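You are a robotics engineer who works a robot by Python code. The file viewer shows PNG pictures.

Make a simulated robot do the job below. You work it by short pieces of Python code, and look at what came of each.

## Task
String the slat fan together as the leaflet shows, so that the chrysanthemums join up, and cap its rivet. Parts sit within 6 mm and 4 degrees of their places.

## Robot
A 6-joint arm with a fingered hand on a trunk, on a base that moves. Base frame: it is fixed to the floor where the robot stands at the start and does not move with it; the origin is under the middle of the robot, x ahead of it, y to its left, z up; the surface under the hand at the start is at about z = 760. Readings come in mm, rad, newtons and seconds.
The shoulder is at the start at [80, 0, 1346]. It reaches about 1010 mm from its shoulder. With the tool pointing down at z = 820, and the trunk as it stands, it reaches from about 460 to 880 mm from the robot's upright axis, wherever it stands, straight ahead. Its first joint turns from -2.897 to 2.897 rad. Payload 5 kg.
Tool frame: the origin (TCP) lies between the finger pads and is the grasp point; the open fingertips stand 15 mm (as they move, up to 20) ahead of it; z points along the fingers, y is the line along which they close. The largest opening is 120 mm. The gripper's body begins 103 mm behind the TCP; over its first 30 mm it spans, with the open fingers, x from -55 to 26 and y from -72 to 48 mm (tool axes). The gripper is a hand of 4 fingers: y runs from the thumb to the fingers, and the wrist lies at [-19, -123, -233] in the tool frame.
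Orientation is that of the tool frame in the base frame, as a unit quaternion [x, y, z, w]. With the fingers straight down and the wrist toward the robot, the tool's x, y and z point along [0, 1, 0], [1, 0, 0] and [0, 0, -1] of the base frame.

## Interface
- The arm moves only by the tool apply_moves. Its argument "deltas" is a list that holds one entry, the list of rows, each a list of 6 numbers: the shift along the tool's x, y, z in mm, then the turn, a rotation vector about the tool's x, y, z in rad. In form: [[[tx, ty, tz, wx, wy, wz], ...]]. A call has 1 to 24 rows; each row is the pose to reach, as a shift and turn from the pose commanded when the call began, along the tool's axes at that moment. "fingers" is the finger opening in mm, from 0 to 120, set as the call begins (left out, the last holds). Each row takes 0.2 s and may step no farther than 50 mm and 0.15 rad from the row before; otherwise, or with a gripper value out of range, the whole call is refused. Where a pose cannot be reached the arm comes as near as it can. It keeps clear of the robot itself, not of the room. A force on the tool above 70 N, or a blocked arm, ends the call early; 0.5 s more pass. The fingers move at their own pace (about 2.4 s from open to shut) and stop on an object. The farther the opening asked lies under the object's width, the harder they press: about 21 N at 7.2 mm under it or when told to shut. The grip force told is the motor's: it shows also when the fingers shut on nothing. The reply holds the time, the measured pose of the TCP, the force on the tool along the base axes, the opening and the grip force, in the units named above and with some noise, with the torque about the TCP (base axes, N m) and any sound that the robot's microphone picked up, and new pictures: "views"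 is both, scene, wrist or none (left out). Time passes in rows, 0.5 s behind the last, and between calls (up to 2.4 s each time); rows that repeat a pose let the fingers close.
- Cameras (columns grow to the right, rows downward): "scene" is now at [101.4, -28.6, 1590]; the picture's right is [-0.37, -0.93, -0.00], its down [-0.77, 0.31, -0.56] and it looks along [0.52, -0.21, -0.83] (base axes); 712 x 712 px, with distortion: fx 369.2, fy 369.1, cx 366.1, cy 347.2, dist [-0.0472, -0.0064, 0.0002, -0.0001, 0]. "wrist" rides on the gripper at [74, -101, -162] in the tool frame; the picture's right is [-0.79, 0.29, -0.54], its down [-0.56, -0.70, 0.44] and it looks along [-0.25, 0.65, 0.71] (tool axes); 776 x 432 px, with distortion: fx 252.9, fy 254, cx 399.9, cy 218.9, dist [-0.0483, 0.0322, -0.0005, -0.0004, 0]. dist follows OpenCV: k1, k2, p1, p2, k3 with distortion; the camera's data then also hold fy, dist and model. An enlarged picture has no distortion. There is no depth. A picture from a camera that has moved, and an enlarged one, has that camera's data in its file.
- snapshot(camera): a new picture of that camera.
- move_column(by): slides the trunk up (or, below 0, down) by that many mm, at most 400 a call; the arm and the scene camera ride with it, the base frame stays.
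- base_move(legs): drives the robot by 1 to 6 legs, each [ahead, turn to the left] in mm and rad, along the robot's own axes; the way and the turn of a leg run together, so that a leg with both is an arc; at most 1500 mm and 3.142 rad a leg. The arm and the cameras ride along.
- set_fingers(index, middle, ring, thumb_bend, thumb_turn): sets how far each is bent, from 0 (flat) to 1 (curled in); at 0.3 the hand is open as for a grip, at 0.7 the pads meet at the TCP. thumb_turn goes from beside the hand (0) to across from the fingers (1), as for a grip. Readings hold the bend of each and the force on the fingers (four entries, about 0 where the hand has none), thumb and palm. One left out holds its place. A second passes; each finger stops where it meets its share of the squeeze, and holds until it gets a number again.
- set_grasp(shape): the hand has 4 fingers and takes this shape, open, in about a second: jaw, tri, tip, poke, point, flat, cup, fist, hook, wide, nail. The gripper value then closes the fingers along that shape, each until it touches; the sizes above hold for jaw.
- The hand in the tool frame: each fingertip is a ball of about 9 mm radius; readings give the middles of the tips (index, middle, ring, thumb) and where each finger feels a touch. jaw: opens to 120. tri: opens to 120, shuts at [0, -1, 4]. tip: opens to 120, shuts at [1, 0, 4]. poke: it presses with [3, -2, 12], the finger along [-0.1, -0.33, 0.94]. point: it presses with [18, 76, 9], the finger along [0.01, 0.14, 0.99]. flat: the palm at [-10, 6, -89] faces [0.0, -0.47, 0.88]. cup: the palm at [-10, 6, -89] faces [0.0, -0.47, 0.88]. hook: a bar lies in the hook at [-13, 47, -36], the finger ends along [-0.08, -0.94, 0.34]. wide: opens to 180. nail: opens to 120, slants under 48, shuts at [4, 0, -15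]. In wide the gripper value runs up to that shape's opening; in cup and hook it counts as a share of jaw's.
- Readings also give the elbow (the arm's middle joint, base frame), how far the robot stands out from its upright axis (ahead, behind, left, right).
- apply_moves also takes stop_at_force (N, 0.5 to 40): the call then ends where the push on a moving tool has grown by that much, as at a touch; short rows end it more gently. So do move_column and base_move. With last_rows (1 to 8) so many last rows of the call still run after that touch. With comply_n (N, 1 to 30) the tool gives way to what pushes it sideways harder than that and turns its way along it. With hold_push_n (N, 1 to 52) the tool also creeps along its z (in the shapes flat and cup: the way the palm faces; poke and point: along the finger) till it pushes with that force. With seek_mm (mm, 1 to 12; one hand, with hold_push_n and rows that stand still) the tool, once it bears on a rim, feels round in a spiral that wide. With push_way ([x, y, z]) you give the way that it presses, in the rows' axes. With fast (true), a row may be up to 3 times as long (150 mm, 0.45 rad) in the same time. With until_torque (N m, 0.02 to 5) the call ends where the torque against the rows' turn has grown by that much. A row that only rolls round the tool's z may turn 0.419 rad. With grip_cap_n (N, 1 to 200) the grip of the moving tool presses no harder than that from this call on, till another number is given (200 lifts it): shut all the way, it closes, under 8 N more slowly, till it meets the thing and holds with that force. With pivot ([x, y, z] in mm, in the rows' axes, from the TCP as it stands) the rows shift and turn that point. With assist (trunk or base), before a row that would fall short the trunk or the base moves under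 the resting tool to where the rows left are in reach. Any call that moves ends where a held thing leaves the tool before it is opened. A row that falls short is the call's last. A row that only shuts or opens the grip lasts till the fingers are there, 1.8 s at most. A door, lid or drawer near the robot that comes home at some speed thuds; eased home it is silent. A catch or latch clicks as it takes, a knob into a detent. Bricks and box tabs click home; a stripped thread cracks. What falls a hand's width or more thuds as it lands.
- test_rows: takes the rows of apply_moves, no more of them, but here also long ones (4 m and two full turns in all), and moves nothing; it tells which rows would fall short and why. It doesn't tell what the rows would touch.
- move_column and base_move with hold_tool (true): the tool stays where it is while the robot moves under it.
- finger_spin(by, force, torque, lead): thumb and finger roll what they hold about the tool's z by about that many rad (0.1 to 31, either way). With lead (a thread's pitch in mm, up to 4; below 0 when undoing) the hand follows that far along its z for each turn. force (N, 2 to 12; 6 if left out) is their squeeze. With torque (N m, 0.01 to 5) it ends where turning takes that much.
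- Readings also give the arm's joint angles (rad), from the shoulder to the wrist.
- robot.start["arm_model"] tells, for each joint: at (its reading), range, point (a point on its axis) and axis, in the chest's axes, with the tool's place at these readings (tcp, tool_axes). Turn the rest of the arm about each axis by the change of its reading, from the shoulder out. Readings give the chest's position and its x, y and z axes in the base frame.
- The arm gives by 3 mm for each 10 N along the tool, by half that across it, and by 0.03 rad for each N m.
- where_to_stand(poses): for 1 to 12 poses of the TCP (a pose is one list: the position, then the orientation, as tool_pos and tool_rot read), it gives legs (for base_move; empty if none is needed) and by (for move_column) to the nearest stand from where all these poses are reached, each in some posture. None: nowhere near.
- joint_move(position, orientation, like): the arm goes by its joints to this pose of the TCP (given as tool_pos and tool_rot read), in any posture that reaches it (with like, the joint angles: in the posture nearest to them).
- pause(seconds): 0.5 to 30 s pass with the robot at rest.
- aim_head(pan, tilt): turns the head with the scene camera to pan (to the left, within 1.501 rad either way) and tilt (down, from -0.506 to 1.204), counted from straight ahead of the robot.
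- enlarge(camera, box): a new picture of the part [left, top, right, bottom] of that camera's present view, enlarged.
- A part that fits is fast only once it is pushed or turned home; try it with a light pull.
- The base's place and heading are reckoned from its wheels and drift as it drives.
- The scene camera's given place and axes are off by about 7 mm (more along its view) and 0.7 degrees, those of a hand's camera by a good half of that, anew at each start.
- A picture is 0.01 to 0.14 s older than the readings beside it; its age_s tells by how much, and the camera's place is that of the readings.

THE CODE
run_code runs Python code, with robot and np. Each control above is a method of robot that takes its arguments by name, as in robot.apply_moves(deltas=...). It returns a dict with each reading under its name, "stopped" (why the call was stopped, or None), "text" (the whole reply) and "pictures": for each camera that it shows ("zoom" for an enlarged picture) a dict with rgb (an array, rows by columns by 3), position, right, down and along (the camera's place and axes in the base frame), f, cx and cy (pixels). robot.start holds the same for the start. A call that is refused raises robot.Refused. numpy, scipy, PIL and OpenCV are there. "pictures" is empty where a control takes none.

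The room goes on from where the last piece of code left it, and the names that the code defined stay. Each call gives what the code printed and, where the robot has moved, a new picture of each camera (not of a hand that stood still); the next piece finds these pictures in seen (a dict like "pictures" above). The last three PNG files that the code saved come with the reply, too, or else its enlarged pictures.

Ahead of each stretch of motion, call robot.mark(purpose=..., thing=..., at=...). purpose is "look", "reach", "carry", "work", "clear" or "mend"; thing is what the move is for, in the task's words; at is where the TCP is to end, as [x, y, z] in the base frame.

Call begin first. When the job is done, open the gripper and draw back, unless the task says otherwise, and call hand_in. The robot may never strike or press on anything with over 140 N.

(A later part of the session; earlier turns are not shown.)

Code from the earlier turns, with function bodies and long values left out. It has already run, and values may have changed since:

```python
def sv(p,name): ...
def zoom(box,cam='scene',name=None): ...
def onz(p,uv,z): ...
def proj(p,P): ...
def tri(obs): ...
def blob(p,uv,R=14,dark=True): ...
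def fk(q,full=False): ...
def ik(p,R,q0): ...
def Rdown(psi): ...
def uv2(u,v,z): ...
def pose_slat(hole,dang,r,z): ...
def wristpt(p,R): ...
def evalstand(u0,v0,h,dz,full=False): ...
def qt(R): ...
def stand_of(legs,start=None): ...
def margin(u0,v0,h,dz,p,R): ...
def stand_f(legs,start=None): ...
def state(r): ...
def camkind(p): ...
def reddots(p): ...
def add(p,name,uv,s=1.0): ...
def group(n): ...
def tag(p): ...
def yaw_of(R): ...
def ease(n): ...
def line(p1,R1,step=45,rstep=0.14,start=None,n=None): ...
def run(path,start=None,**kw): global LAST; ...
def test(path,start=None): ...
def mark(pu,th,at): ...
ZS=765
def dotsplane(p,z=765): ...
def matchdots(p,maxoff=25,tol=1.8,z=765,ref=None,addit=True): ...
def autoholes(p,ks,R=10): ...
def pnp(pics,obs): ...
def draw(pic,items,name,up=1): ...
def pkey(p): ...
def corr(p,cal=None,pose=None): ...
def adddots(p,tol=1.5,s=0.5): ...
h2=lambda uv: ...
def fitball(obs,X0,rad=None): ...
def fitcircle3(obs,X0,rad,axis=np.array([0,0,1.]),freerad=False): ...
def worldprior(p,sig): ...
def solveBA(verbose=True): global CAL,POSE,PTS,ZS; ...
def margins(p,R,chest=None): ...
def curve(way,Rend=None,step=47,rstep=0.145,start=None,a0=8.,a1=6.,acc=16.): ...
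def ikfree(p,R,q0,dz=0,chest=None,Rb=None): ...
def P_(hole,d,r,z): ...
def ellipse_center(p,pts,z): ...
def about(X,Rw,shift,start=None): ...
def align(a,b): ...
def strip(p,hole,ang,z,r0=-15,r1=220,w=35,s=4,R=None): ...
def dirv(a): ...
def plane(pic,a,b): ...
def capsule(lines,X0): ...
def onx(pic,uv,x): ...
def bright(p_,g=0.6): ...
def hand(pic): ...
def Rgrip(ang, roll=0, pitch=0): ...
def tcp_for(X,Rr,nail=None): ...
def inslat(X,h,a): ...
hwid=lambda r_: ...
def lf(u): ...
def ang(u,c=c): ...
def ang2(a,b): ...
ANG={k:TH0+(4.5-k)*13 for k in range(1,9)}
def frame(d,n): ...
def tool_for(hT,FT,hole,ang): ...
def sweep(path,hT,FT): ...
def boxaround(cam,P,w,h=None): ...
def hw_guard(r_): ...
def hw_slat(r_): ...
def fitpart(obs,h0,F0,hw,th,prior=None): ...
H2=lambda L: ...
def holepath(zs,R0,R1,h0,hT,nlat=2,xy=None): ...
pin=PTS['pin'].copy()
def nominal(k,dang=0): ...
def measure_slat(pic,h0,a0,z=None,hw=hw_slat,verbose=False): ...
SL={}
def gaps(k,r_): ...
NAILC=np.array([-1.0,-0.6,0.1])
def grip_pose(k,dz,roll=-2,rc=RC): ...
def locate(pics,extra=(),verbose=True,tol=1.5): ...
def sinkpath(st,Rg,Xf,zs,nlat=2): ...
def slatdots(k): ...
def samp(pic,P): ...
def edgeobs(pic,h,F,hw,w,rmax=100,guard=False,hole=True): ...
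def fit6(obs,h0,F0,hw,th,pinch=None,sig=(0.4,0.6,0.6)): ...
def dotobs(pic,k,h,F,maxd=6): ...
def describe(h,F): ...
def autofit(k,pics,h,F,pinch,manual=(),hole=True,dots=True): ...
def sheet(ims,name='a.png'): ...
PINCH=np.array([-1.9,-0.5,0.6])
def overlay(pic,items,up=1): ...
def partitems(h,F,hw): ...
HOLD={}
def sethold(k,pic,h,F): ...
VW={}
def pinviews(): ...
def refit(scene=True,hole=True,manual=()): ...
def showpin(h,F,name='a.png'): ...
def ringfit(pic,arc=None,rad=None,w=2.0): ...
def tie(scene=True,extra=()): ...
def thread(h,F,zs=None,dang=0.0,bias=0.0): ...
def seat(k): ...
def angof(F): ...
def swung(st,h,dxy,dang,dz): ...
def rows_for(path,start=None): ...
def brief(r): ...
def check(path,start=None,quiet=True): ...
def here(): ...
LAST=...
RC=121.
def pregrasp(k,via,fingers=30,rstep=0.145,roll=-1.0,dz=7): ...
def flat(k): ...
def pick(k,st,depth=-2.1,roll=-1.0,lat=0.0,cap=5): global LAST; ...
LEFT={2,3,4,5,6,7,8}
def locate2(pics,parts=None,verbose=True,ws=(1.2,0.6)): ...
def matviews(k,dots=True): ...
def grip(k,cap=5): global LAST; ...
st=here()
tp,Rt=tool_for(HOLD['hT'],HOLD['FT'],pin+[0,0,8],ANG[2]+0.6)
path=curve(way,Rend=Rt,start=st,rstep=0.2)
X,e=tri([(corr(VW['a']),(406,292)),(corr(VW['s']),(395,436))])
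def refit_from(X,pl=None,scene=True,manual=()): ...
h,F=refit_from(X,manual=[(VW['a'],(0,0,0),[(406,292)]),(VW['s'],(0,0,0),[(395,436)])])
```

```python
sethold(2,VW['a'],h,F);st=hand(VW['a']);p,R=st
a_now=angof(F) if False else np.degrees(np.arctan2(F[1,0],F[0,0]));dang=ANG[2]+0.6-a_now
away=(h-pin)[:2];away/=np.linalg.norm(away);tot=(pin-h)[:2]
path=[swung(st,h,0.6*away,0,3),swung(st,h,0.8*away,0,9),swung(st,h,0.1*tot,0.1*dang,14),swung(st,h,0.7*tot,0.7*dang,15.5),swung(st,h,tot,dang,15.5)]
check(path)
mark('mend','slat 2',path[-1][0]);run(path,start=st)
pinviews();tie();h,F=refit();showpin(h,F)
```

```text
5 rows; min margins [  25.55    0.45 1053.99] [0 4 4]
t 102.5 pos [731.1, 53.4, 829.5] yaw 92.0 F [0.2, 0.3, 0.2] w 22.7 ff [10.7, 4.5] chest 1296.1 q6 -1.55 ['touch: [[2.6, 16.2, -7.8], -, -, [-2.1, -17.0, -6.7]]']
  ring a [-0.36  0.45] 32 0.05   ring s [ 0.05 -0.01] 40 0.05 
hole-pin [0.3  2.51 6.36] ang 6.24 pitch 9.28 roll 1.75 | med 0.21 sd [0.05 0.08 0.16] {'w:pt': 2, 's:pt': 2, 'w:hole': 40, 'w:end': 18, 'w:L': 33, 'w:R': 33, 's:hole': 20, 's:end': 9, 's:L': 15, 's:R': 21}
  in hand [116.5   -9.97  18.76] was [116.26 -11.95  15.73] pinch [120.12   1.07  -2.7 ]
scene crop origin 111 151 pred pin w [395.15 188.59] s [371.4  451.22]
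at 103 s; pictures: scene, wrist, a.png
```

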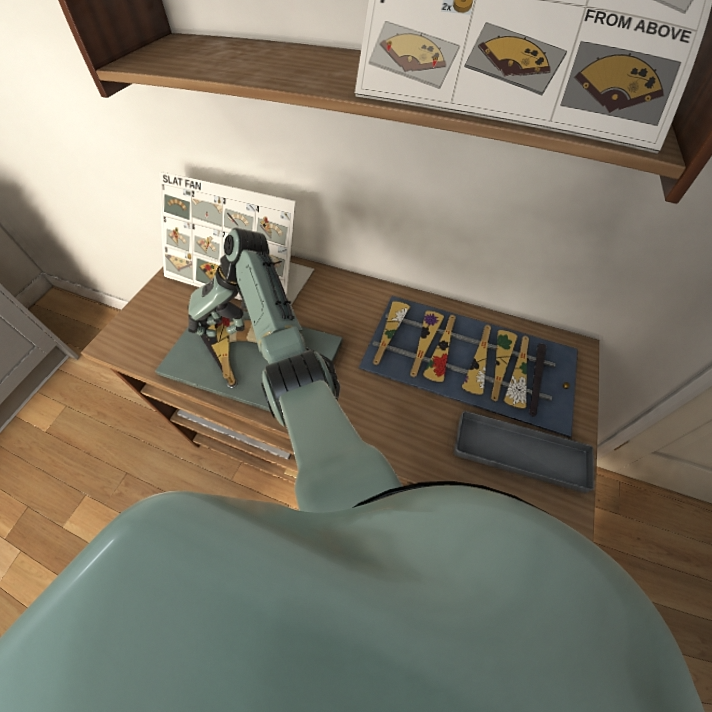

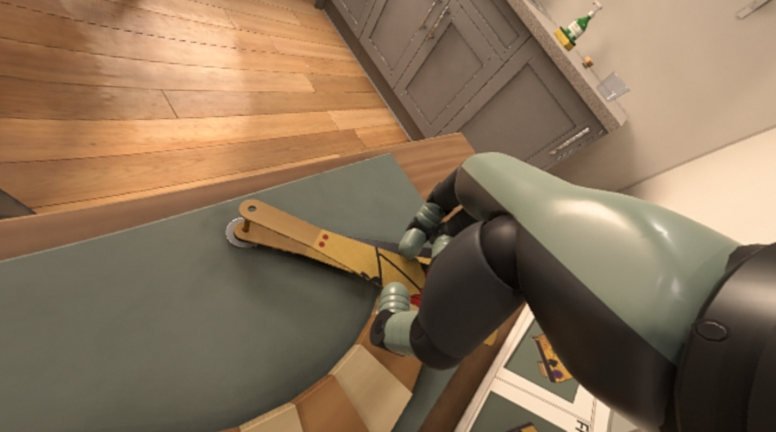

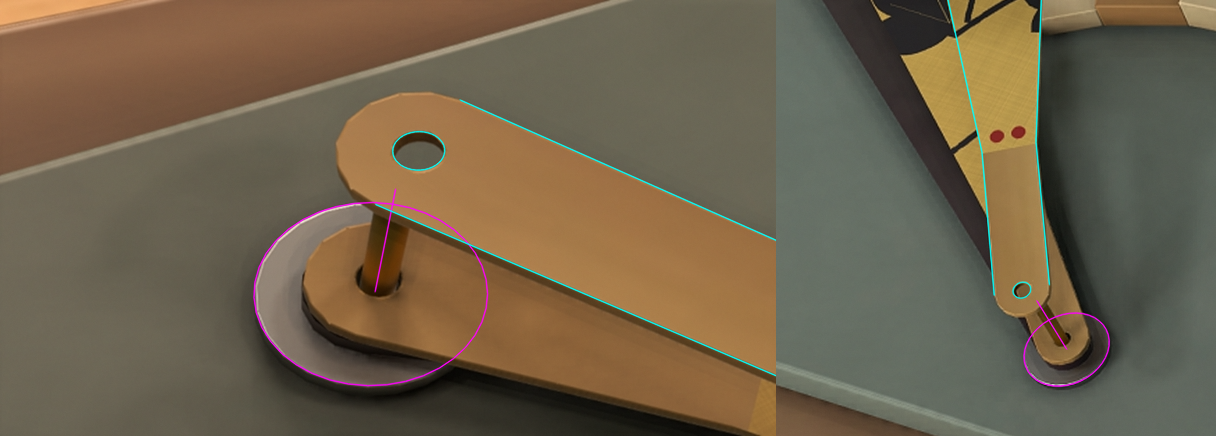

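```python
sethold(2,VW['a'],h,F)
path,st=thread(h,F,zs=[5.5,4.5,2,-1,-4,-6],dang=0.9)
mark('carry','slat 2',path[-1][0]);run(path,start=st,stop_at_force=2.5)
pinviews();tie();h,F=refit(hole=False);showpin(h,F)
```

```text
t 104.1 pos [730.8, 53.9, 816.2] yaw 93.3 F [0.6, 0.1, 0.3] w 22.7 ff [11.0, 4.4] chest 1296.1 q6 -1.525 ['touch: [[1.9, 14.0, -7.6], -, -, [-1.5, -16.7, -6.4]]']
  ring a [ 0.17 -0.  ] 26 0.04   ring s [0.04 0.05] 40 0.04 
hole-pin [ 0.42 -0.46 -5.88] ang 7.68 pitch 8.50 roll 1.88 | med 0.22 sd [0.1  0.13 0.26] {'w:pt': 2, 's:pt': 2, 'w:end': 18, 'w:L': 29, 'w:R': 32, 's:end': 7, 's:L': 12, 's:R': 21}
  in hand [116.43  -9.82  18.16] was [116.5   -9.97  18.76] pinch [119.98   0.56  -1.54]
scene crop origin 111 151 pred pin w [400.62 190.92] s [371.17 451.22]
at 104 s; pictures: scene, wrist, a.png
```

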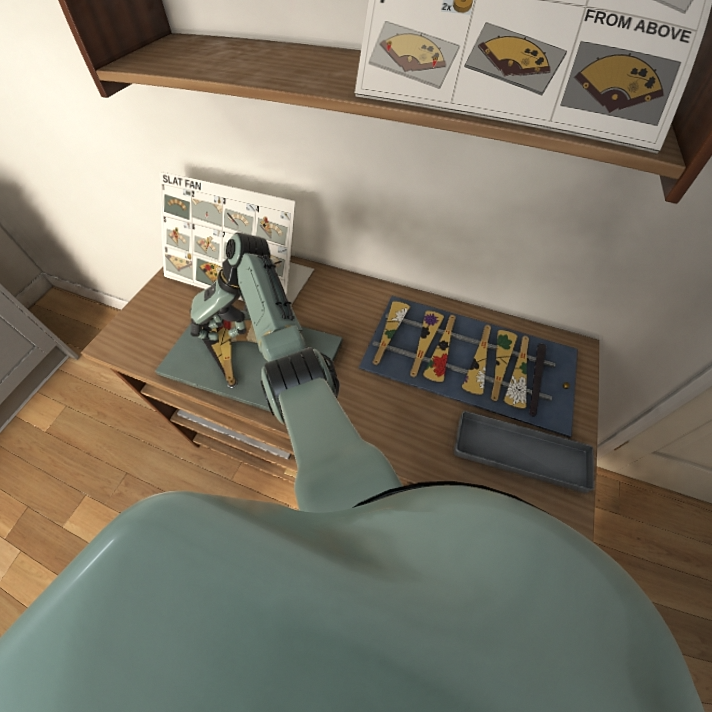

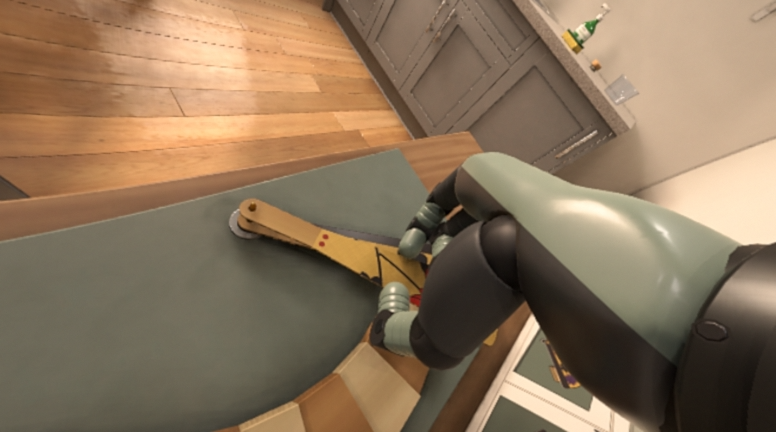

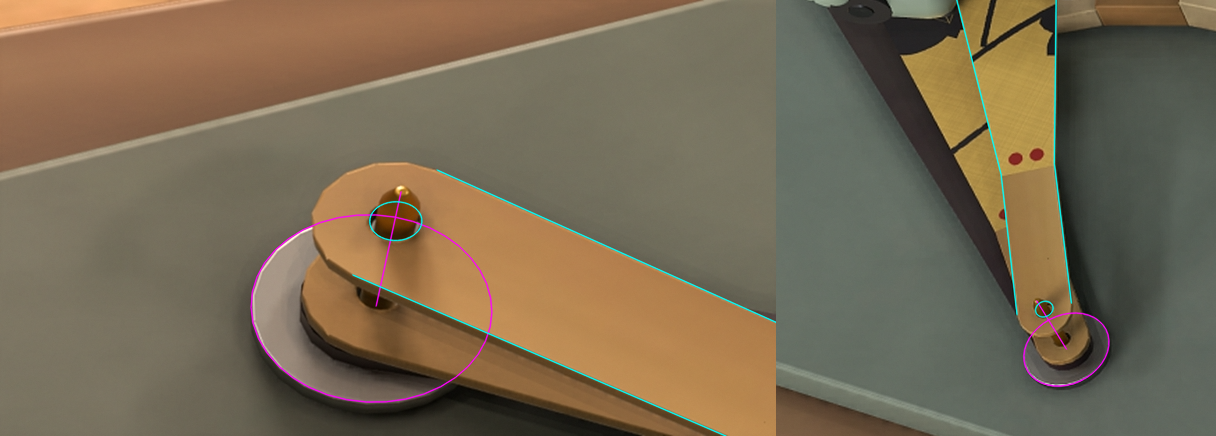

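```python
def seatpath(k,h,F,off=0.6,above=1.8,rp=120):
    st=hand(VW['a']);a=np.degrees(np.arctan2(F[1,0],F[0,0]));dang=ANG[k]+off-a;pit=np.arcsin(F[2,0])
    zp=h[2]+rp*F[2,0];D=zp-(seat(k)+above);Dh=h[2]-seat(k)
    n=max(2,int(np.ceil((D-3.5)/5)));ds=list(np.linspace(0,D-3.5,n+1)[1:])+[D-1.5,D]
    path=[]
    for i,d in enumerate(ds):
        t=min(1,(i+1)/2);out=0
        if pit>0 and d>Dh: out=rp*(np.cos(np.arcsin((zp-d-seat(k))/rp))-np.cos(pit))
        path.append(swung(st,h,t*(pin-h)[:2]+out*dirv(ANG[k])[:2],t*dang,-d))
    print('down',np.round(ds,1),'dang %.2f'%dang);return path,st
sethold(2,VW['a'],h,F);path,st=seatpath(2,h,F);check(path)
mark('carry','slat 2',path[-1][0]);run(path,start=st,stop_at_force=1.5)
pinviews();tie();h,F=refit_from(np.r_[pin[:2],seat(2)],pl=np.array([120,0.5,-2.2]));showpin(h,F);print('seat',seat(2)-pin[2],'pinch above seat',h[2]+120*F[2,0]-seat(2))
```

```text
down [ 4.9  9.8 14.7 19.6 24.5 29.4 31.4 32.9] dang -0.43
8 rows; min margins [  23.51    0.48 1055.32] [7 0 1]
t 106.7 pos [731.5, 54.1, 783.4] yaw 92.6 F [-0.1, 1.7, 0.6] w 19.1 ff [4.2, 0.1] chest 1296.1 q6 -1.435 ['touch: [[1.2, 10.9, -8.5], -, -, -]', "stopped in row 8: the force on the tool changed by as much as was asked; the commanded pose now lies on the row's line, as far along as the tool got"]
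  ring a [0.48 0.28] 35 0.04   ring s [ 0.06 -0.01] 40 0.06 
hole-pin [  0.19  -0.29 -21.77] ang 6.51 pitch 0.59 roll 5.03 | med 0.44 sd [0.08 0.11 0.2 ] {'w:pt': 2, 's:pt': 2, 'w:hole': 33, 'w:end': 15, 'w:L': 9, 'w:R': 24, 's:hole': 16, 's:end': 7, 's:L': 12, 's:R': 21}
  in hand [117.29 -11.61   0.99] pinch [119.64   3.01  -2.49]
scene crop origin 112 150 pred pin w [408.78 179.07] s [372.65 450.79]
seat -22.794960873868604 pinch above seat 2.250813742367086
at 107 s; pictures: scene, wrist, a.png
```

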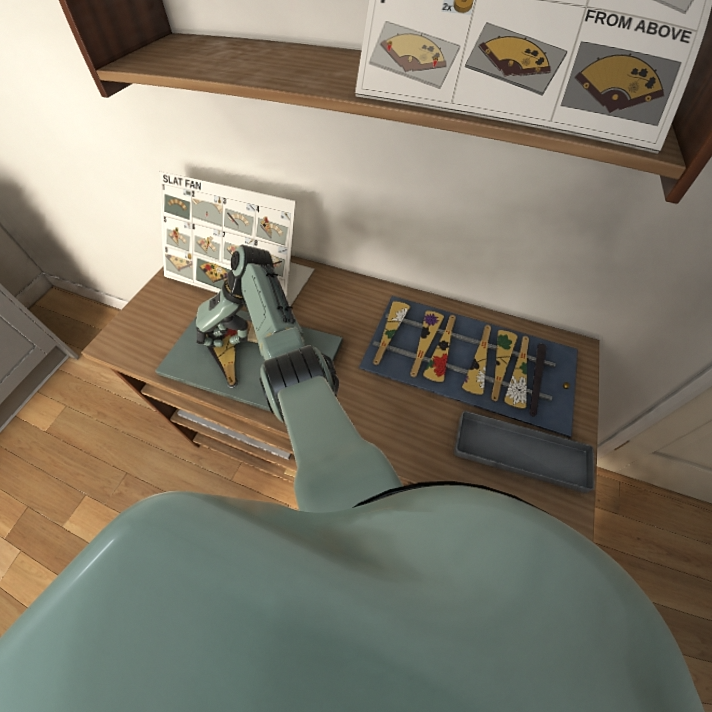

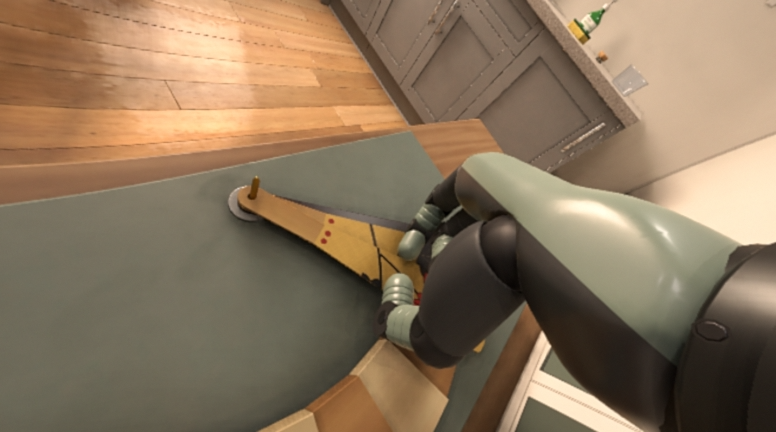

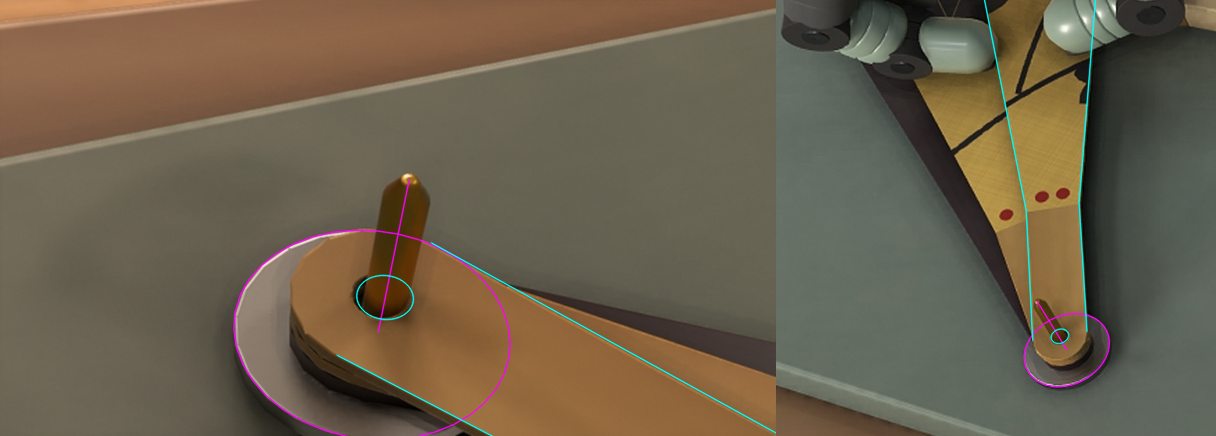

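```python
z1=zoom([330,190,500,360],'wrist');z2=zoom(boxaround('scene',pin+120*dirv(8)+[0,0,-20],80))
h2_,F2_=nominal(2)
sheet([overlay(z1,partitems(h2_,F2_,hw_slat)),overlay(VW['b'],partitems(h2_,F2_,hw_slat))]);sv({'rgb':overlay(z2,partitems(h2_,F2_,hw_slat))},'b.png')
print(LAST['fingertips'],LAST['finger forces'],LAST['grip_force'] if 'grip_force' in LAST else list(LAST.keys()))
```

```text
[[3.4, 18.0, -15.1], [-11.3, -3.2, -68.4], [-33.8, -5.6, -75.9], [3.1, -17.5, -17.9]] [4.2, 0.0, 0.0, 0.0, 0.1, 0.0] ['stopped', 'text', 'time', 'tool_pos', 'tool_rot', 'wrist_force', 'wrist_torque', 'gripper_width', 'gripper_force', 'shape', 'bend', 'finger forces', 'fingertips', 'touch', 'joint angles', 'elbow', "joints allow a turn about the tool's z of", 'trunk travel left (down, up)', 'robot x, y, heading', 'stands out', 'chest position', 'chest axes', 'head pan, tilt', 'stopped in row 8', 'pictures']
at 109 s; pictures: a.png, b.png
```

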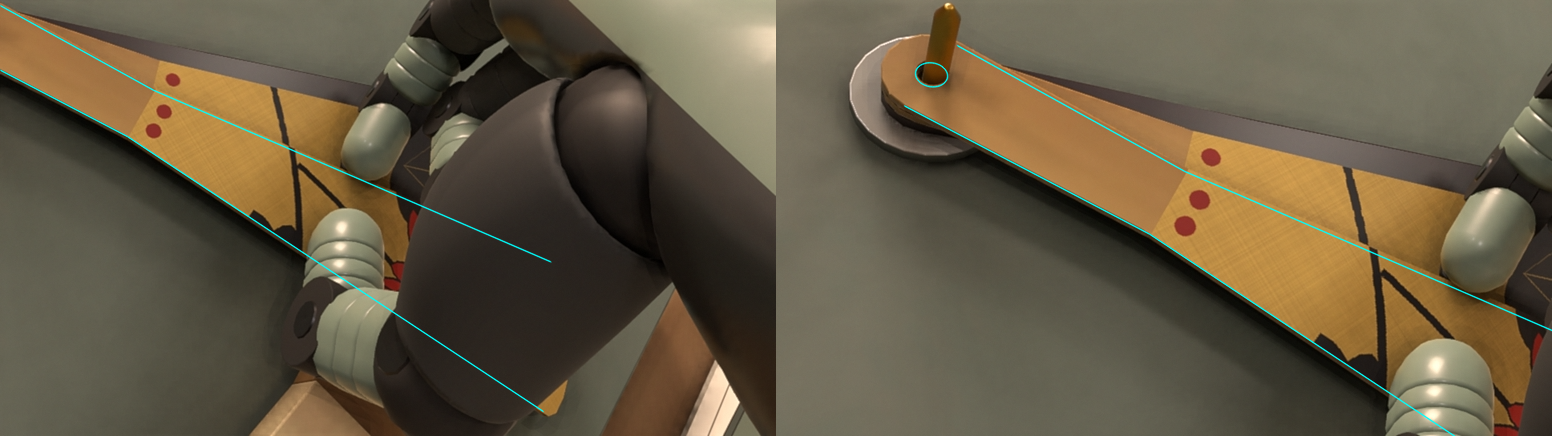

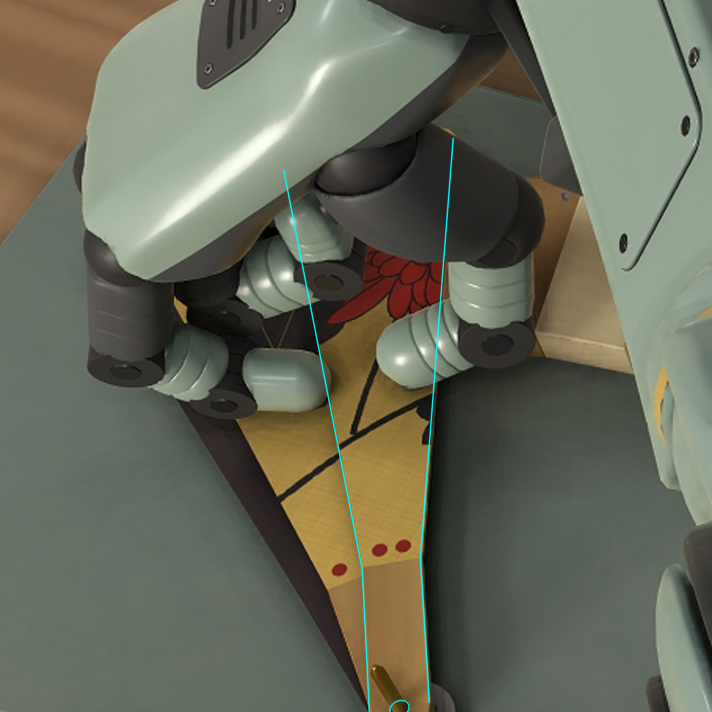

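```python
def release(k,fingers=30,up=22,first=1.0):
    st=here();p,R=st;l=dirv(ANG[k]+90)
    path=[(p+[0,0,first]+0.3*l,R),(p+[0,0,first+0.4]+0.6*l,R),(p+[0,0,first+4]+0.6*l,R),(p+[0,0,up*0.65],R),(p+[0,0,up],R)]
    mark('clear','slat %d'%k if 1<=k<=8 else 'guard',path[-1][0]);run(path,start=st,fingers=fingers)
def verify(k):
    hw=hw_slat if 1<=k<=8 else hw_guard;h,F=nominal(k);HOLD['k']=k
    VW['a']=zoom(boxaround('wrist',pin+[0,0,-8],125,70),'wrist');VW['b']=zoom(boxaround('wrist',h+60*F[:,0],210,125),'wrist');VW['s']=zoom(boxaround('scene',pin+70*F[:,0]+[0,0,-15],110))
    tie();h1,F1=autofit(k,[VW['b'],VW['s']],h,F,None,hole=False);print('  nominal z',h[2]-pin[2],'ang',ANG[k])
    sheet([overlay(VW['b'],partitems(h,F,hw))]);sv({'rgb':overlay(VW['s'],partitems(h,F,hw))},'b.png')
release(2);verify(2)
```

```text
t 112.4 pos [731.0, 53.5, 805.5] yaw 92.8 F [0.5, 0.1, -0.5] w 30.6 ff [0.1, 0.0] chest 1296.1 q6 -1.497 []
  ring a [-1.06  0.42] 35 0.05   ring s [-0.13 -0.02] 40 0.06 
hole-pin [  0.41   0.11 -22.51] ang 6.33 pitch 0.47 roll 1.95 | med 0.15 sd [0.1  0.23 0.48] {'w:pt': 2, 's:pt': 2, 'w:end': 7, 'w:L': 4, 'w:R': 21, 's:end': 7, 's:L': 4, 's:R': 21}
  nominal z -22.794960873868604 ang 6.649999999999999
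at 112 s; pictures: scene, wrist, a.png, b.png
```

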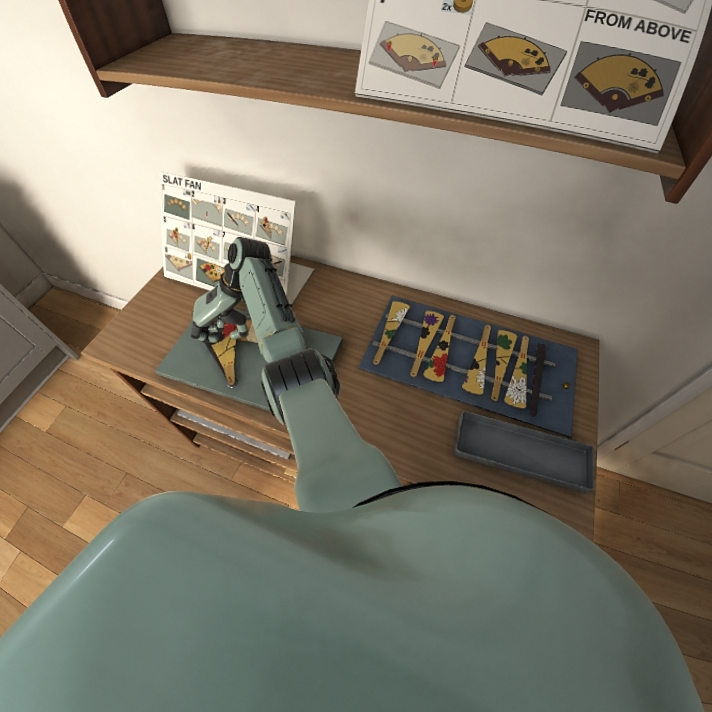

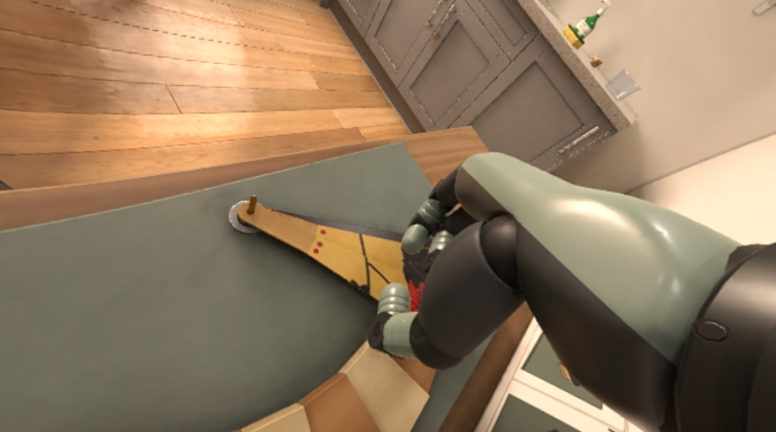

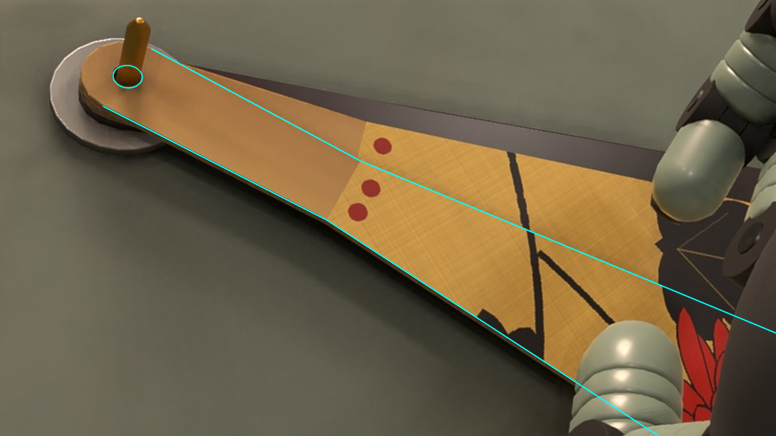

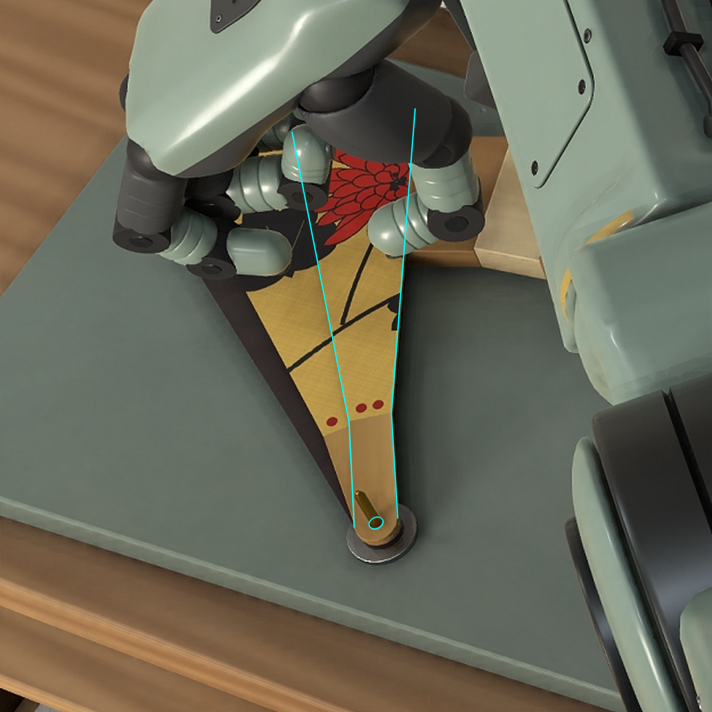

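```python
q0=np.array(LAST['joint angles'])
for k in (3,6,7):
  for dzc in (0,15,30):
    out=[]
    for dz in (0,20,35):
        tp,Rg=grip_pose(k,dz,-1);out.append(ikfree(tp,Rg,[0,0.5,0,1.5,0,-1.8,0] if False else q0,dz=dzc)[1][:2])
    tp,Rt=tool_for(np.array([119,-1,-2.]),Rdown(90).T@np.eye(3),np.r_[pin[:2],seat(k)],ANG[k]);print(k,dzc,np.array(out).ravel(),'place',ikfree(tp,Rt,q0,dz=dzc)[1])
z=zoom([350,280,600,440]);it=[]
for j in LEFT: it+=partitems(*flat(j),hw_slat)
sv({'rgb':overlay(z,it)},'a.png')
```

```text
3 0 [ 98.49   0.55 107.07   0.5  113.16   0.46] place [  49.09    0.55 1021.01]
3 15 [ 91.73   0.58 100.68   0.54 107.07   0.5 ] place [  43.02    0.59 1036.54]
3 30 [ 84.7    0.62  94.01   0.57 100.68   0.54] place [  36.68    0.63 1052.95]
6 0 [118.93   1.02 127.79   0.97 134.1    0.93] place [161.24   0.61 935.71]
6 15 [111.96   1.07 121.2    1.01 127.79   0.97] place [154.18   0.65 948.97]
6 30 [104.71   1.11 114.31   1.05 121.2    1.01] place [146.83   0.69 962.52]
7 0 [116.04   0.71 124.86   0.66 131.13   0.63] place [197.77   0.62 919.13]
7 15 [109.09   0.75 118.29   0.7  124.86   0.66] place [190.31   0.66 932.44]
7 30 [101.88   0.79 111.44   0.74 118.29   0.7 ] place [182.55   0.7  946.  ]
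at 112 s; pictures: a.png
```

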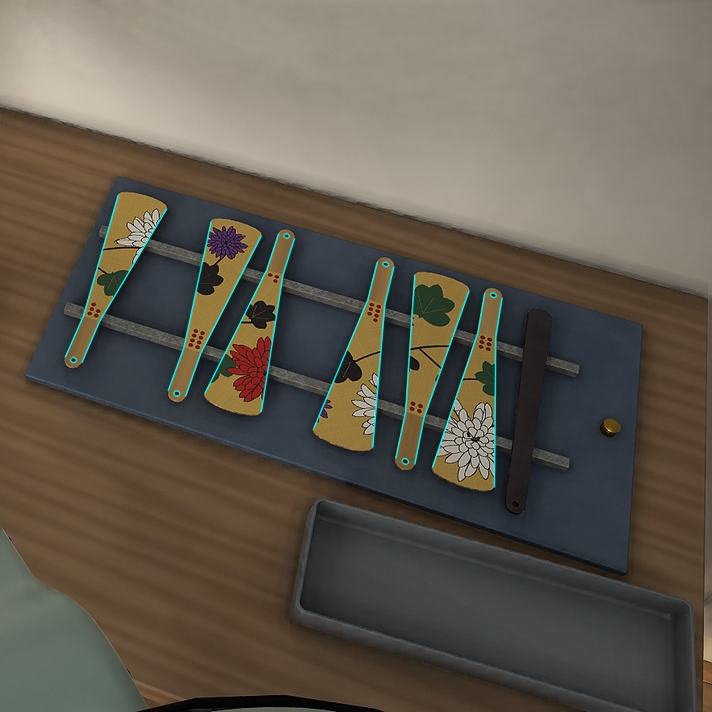

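```python
st=here();tp,Rg=grip_pose(3,7,-1,RC);print(st[0],tp)
via=[(705,0,824,80),(655,-170,828,28),(645,-330,820,-48),(639,-455,797,-108)]
path=curve(via+[(tp[0],tp[1],tp[2],SL[3][1]+90-360)],Rend=Rg,start=st,rstep=0.2);check(path)
q=np.array(LAST['joint angles'])
for p_,R_ in path: q,mm=ikfree(p_,R_,q)
Q3=q.copy();print(q)
for dz in (-2,10,20,30,40):
    tp_,Rg_=grip_pose(3,dz,-1);print(dz,ikfree(tp_,Rg_,Q3)[1],ikfree(tp_,Rg_,Q3,dz=15)[1])
print(robot.test_rows(deltas=[rows_for(path,st)])['text'][:200])
```

```text
[730.49  54.07 807.22] [ 639.   -485.67  780.05]
22 rows; min margins [ 40.72   0.06 903.39] [ 0 19 10]
[-0.53  0.54  0.    1.28 -0.65 -1.94  1.65]
-2 [ 97.6    0.09 969.04] [ 90.81   0.12 983.11]
10 [102.84   0.06 970.07] [ 96.27   0.1  983.82]
20 [107.07   0.04 971.13] [100.68   0.07 984.61]
30 [111.16   0.02 972.36] [104.97   0.05 985.58]
40 [115.13   0.   973.75] [109.13   0.03 986.72]
every row is in reach
fingertips at the last pose, as now bent (base frame): [[630.0, -510.0, 794.0], [631.0, -478.0, 835.0], [614.0, -464.0, 844.0], [654.0, -466.0, 797.0]]
at 112 s; pictures: scene, wrist
```

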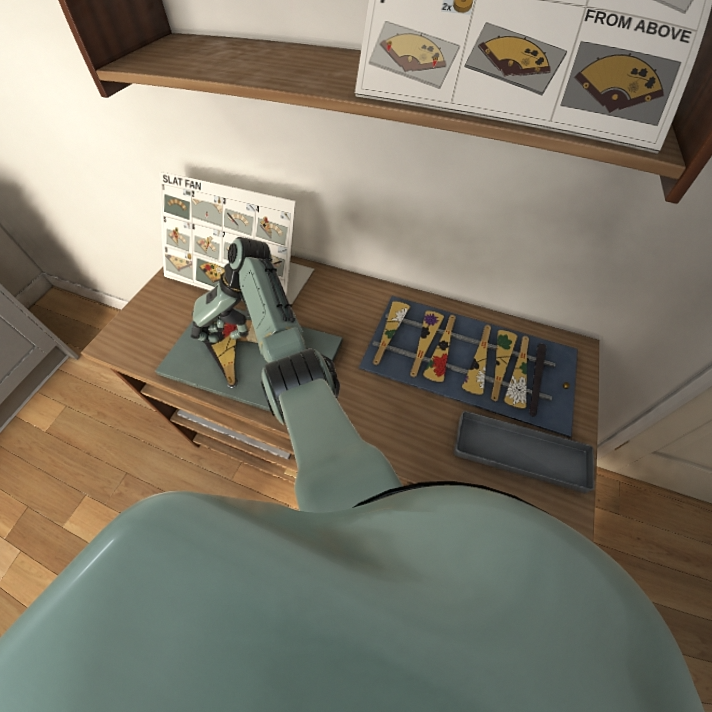

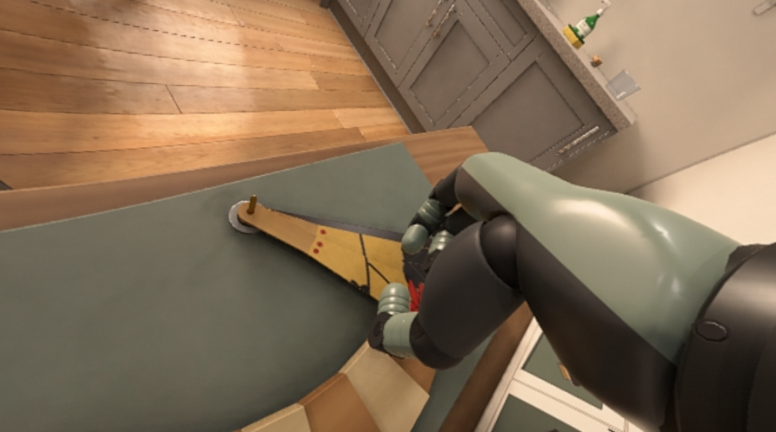

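```python
st=pregrasp(3,via,rstep=0.2)
it=partitems(*flat(3),hw_slat);sheet([overlay(VW['m'][0],it),overlay(VW['f'],it)])
```

```text
22 rows; min margins [ 40.72   0.06 903.39] [ 0 19 10]
t 117.2 pos [640.3, -486.0, 779.2] yaw -119.0 F [1.0, -0.1, 0.1] w 30.6 ff [0.0, 0.0] chest 1296.1 q6 -1.941 []
[3.1, 25.1, -15.0] [2.9, -25.1, -16.6]
w n 15 corr [ 1.19 -0.13  0.79 -1.26  0.13 -0.03] rms 0.20
  edges 482 corr [ 0.72 -0.14  1.01 -1.46  2.69 -0.7 ] med 0.14
  nail mid [123.86   1.46   7.2 ] yaw err -0.31 roll -1.19
at 117 s; pictures: scene, wrist, a.png
```

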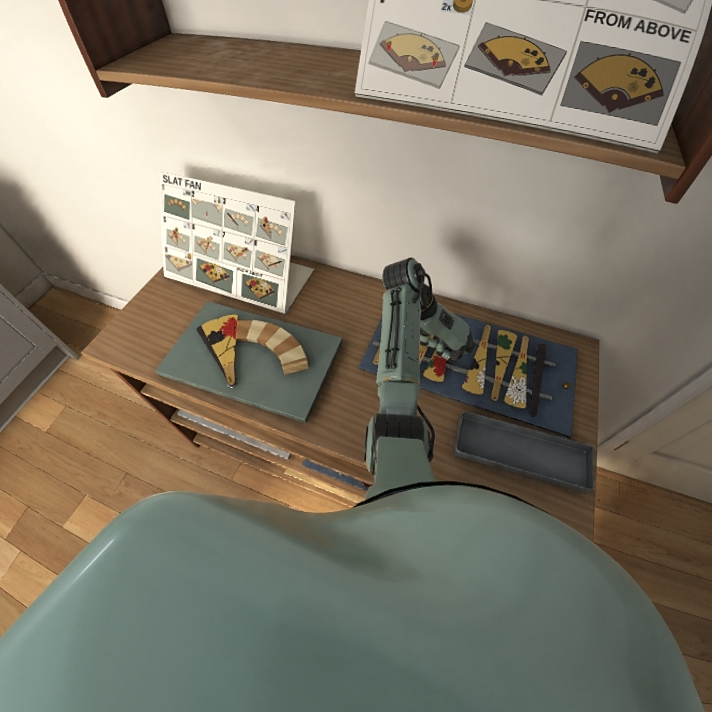

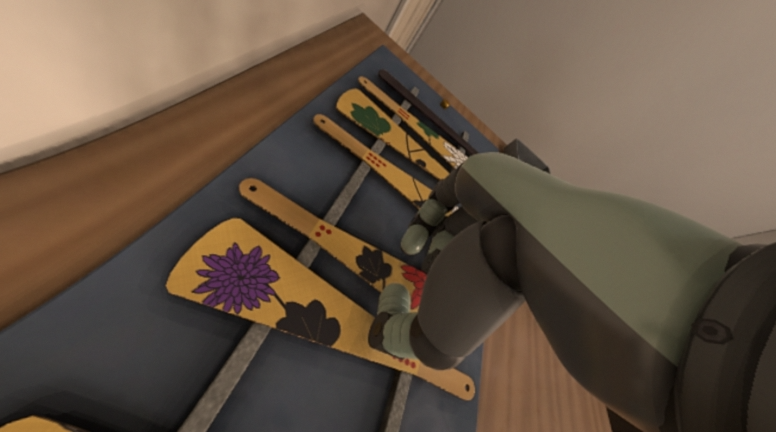

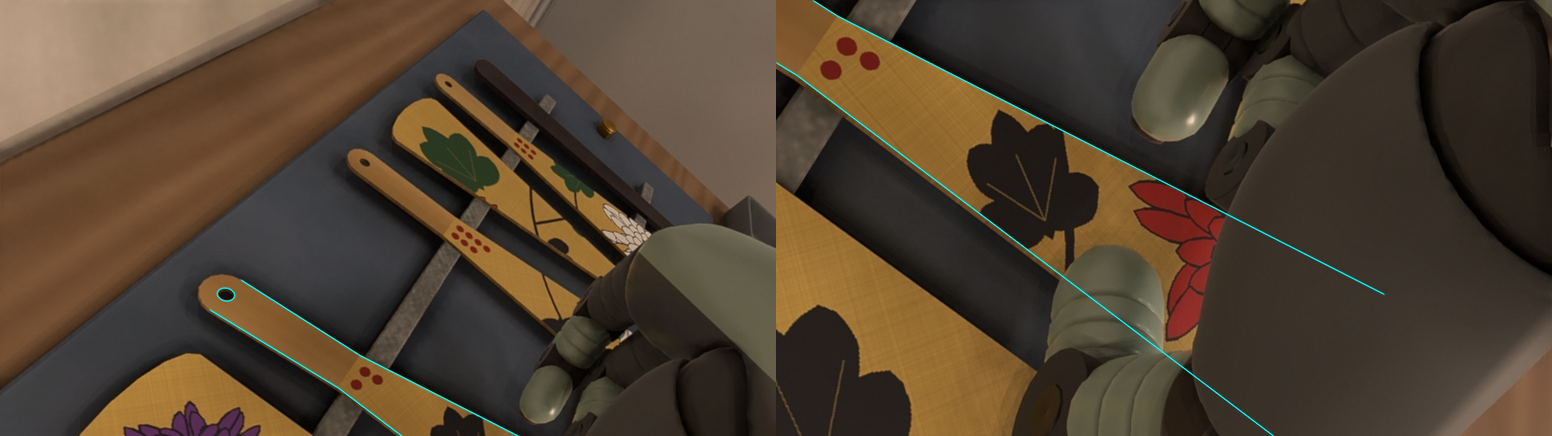

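```python
def pick(k,st,depth=-2.0,roll=-1.0,lat=0.0,cap=5,win=(-2.35,-1.15)):
    h1,a1=SL[k];z0=(st[0]+st[1]@NAILC)[2]-ZS
    path=sinkpath(st,Rgrip(a1,roll),h1+RC*dirv(a1)+lat*dirv(a1+90),[z0-1.5,min(z0-3.5,3.0),0.8,depth+0.9,depth])
    mark('reach','slat %d'%k,path[-1][0]);run(path,start=st,stop_at_force=2.5)
    st=matviews(k);q=inslat(st[0]+st[1]@NAILC,*SL[k])
    if not win[0]<q[2]<win[1] or abs(q[1]-lat)>1.6: print('check depth');return st
    return grip(k,cap)
st=pick(3,st)
```

```text
t 118.6 pos [642.6, -486.5, 770.1] yaw -118.5 F [-0.1, -0.5, -0.8] w 30.6 ff [0.0, 0.0] chest 1296.1 q6 -1.913 []
w n 18 corr [-0.63  0.74  1.58 -0.47  7.45 -3.73] rms 1.43
  edges 481 corr [ 0.17  0.96  0.65 -1.22  4.03  0.71] med 0.14
  nail mid [120.9    0.22  -2.26] yaw err 0.09 roll -0.77
t 119.7 pos [642.6, -486.7, 770.5] yaw -118.5 F [0.3, 0.1, -0.8] w 26.8 ff [3.9, 3.9] chest 1296.1 q6 -1.915 ['mean force: [-0.12, -0.35, 0.36]', 'touch: [[-1.7, 16.2, -6.8], -, -, [-1.9, -16.4, -7.1]]']
[3.9, 23.3, -15.5] [3.6, -23.8, -17.7]
w n 13 corr [ 0.38  0.26  1.44 -2.87  2.57 -0.4 ] rms 2.02
  edges 366 corr [ 0.04  0.89  0.67 -1.5   4.21  0.54] med 0.13
  nail mid [120.79   0.26  -1.92] yaw err 0.07 roll -0.78
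hole-pin [ 129.69 -580.73  -34.54] ang 151.03 pitch -0.04 roll 0.59 | med 0.16 sd [0.08 0.16 0.27] {'w:pt': 6, 'w:hole': 20, 'w:end': 9, 'w:L': 36, 'w:R': 33}
  in hand [119.27  -0.1   -2.01] pinch [121.17   0.18  -2.77]
at 120 s; pictures: scene, wrist, a.png
```

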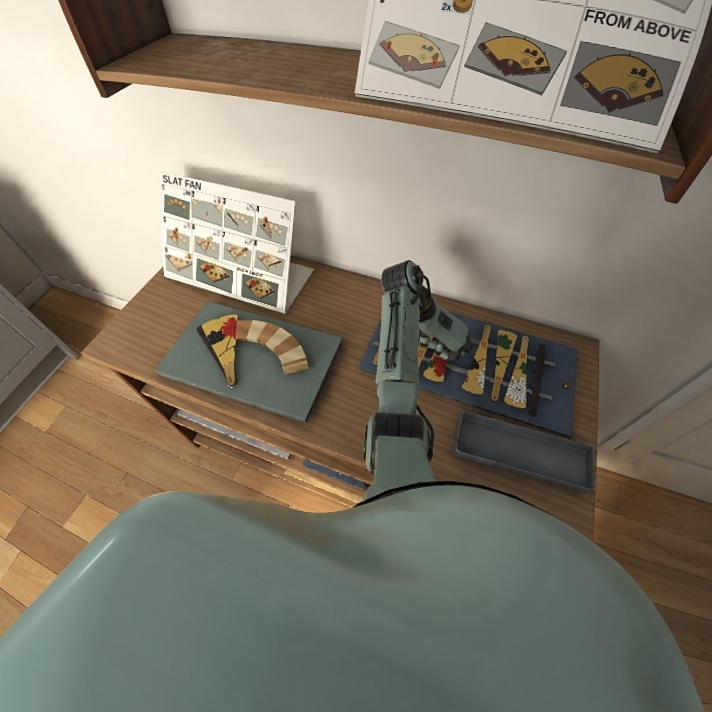

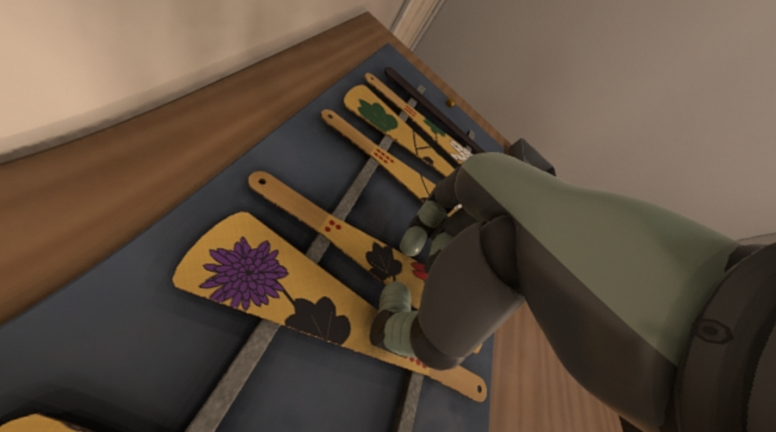

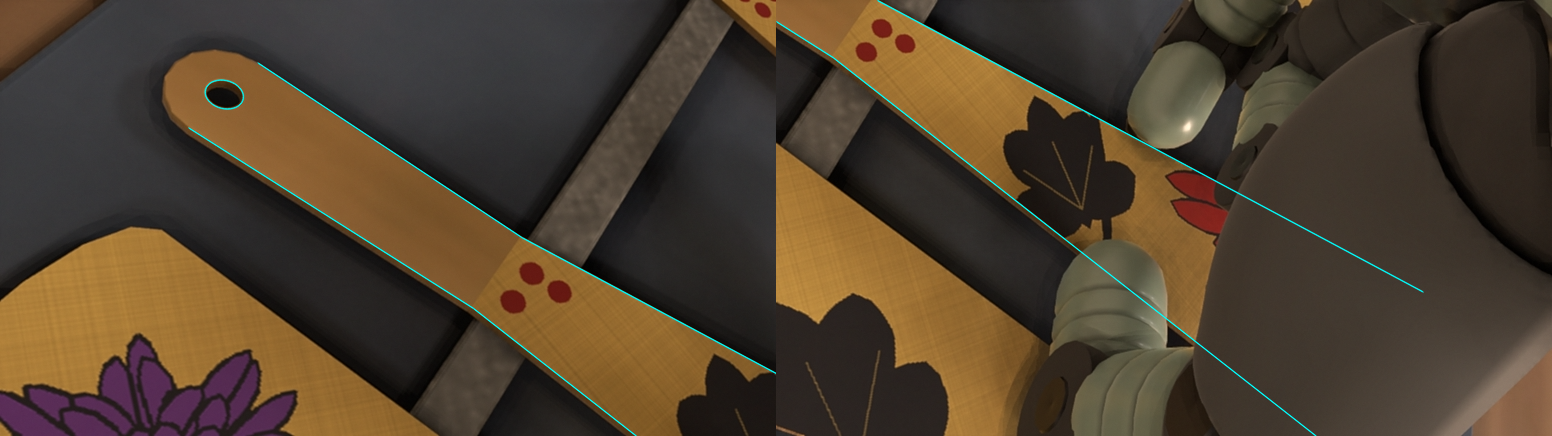

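```python
def carry(k,mid,hz=12,rstep=0.2,go=True,off=0.6,show=False):
    st=here();p,R=st;y0=yaw_of(R)
    tp,Rt=tool_for(HOLD['hT'],HOLD['FT'],pin+[0,0,hz],ANG[k]+off)
    way=[(p[0],p[1],p[2]+18,y0+0.3)]+mid(p,y0,tp,yaw_of(Rt))+[(tp[0],tp[1],tp[2],yaw_of(Rt))]
    path=curve(way,Rend=Rt,start=st,rstep=rstep,a0=7);m=check(path);S=sweep(path,HOLD['hT'],HOLD['FT'])
    bad=[s for s in S if (s[3]<-270 and s[4]>750) or (s[0]<-270 and s[1]>750) or max(s[1],s[4])>940]
    if show or bad:
        with np.printoptions(precision=1): print(np.c_[[q[0] for q in path],[yaw_of(q[1]) for q in path],S])
    if not go or bad or len(path)>24 or m[0]<5 or m[1]<0.015: print('not run');return None
    mark('carry','slat %d'%k if k<9 else 'second guard',tp);run(path,start=st,**(dict(fast=True) if rstep>0.15 else {}))
    pinviews();tie();h,F=refit();showpin(h,F);return h,F
mid=lambda p,y0,tp,y1:[(p[0]-1,p[1]+16,p[2]+38,y0+17),(648,-340,828,-42),(655,-190,832,28),(690,-60,829,72)]
r=carry(3,mid,go=False,show=True)
```

```text
23 rows; min margins [ 57.76   0.05 904.96] [22  1 11]
[[ 639.1 -486.   777.9 -118.6  137.8  910.6  780.1  132.6  700.7  780. ]
 [ 638.9 -484.2  796.7 -116.   130.8  909.6  798.9  135.2  699.6  798.8]
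 [ 638.2 -475.6  805.8 -106.9  104.6  903.   808.   142.4  696.4  807.9]
 [ 638.4 -461.5  812.4  -95.8   70.   890.2  814.7  146.6  694.7  814.6]
 [ 639.9 -440.1  817.5  -84.8   29.9  871.1  819.7  142.5  693.9  819.6]
 [ 642.  -414.9  821.4  -73.8  -11.4  847.2  823.6  133.1  694.8  823.5]
 [ 644.3 -388.4  824.4  -62.7  -51.   819.6  826.7  120.   697.7  826.6]
 [ 646.5 -361.9  826.7  -51.7  -86.8  789.3  828.9  104.4  702.4  828.8]
 [ 648.2 -337.1  828.1  -40.6 -116.9  757.6  830.4   87.4  708.8  830.3]
 [ 649.3 -314.   829.2  -29.6 -140.9  725.2  831.4   68.9  716.4  831.3]
 [ 650.1 -291.5  830.   -18.6 -159.9  692.6  832.3   47.8  724.2  832.2]
 [ 650.9 -269.1  830.8   -7.5 -174.3  660.8  833.    23.4  731.5  832.9]
 [ 651.8 -246.2  831.4    3.5 -185.2  630.2  833.6   -4.7  737.5  833.5]
 [ 652.9 -222.1  831.8   14.5 -193.4  601.7  834.   -36.7  741.5  834. ]
 [ 654.5 -196.1  832.    25.6 -200.3  575.7  834.2  -73.2  742.9  834.2]
 [ 657.8 -168.4  831.9   36.6 -206.8  553.8  834.1 -114.1  742.3  834.1]
 [ 664.1 -140.   831.5   47.6 -213.3  538.3  833.7 -158.4  741.   833.6]
 [ 673.2 -109.1  830.7   58.7 -222.3  528.3  832.9 -207.3  737.8  832.9]
 [ 686.1  -71.   829.4   69.6 -239.4  522.9  831.6 -264.4  731.4  831.6]
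 [ 702.9  -29.1  826.4   77.7 -267.8  521.7  828.6 -321.8  724.6  828.6]
 [ 719.6    3.1  821.7   82.3 -294.8  524.5  823.9 -365.1  722.4  823.9]
 [ 729.9   21.4  818.6   84.2 -312.2  526.6  820.8 -388.8  722.1  820.8]
 [ 732.8   26.3  817.8   84.6 -317.2  527.1  819.9 -395.1  722.1  819.9]]
not run
at 120 s; pictures: none, as the robot has not moved
```

```python
h,F=carry(3,mid)
```

```text
23 rows; min margins [ 57.76   0.05 904.96] [22  1 11]
t 124.8 pos [735.5, 27.2, 817.0] yaw 84.6 F [0.8, 0.1, 0.2] w 26.0 ff [4.0, 3.8] chest 1296.1 q6 -1.529 ['touch: [[-1.5, 16.3, -6.9], -, -, [-2.3, -16.2, -6.4]]']
  ring a [0.63 0.62] 35 0.05   ring s [0.17 0.01] 40 0.05 
hole-pin [ 1.48  0.4  18.96] ang -5.85 pitch -2.96 roll -1.55 | med 0.28 sd [0.05 0.1  0.15] {'w:pt': 3, 's:pt': 3, 'w:hole': 40, 'w:end': 18, 'w:L': 23, 'w:R': 34, 's:hole': 19, 's:end': 8, 's:L': 16, 's:R': 23}
  in hand [119.14  -0.41  -7.71] was [119.27  -0.1   -2.01] pinch [121.3    0.54  -2.77]
scene crop origin 79 151 pred pin w [407.4  183.26] s [339.36 451.55]
at 125 s; pictures: scene, wrist, a.png
```

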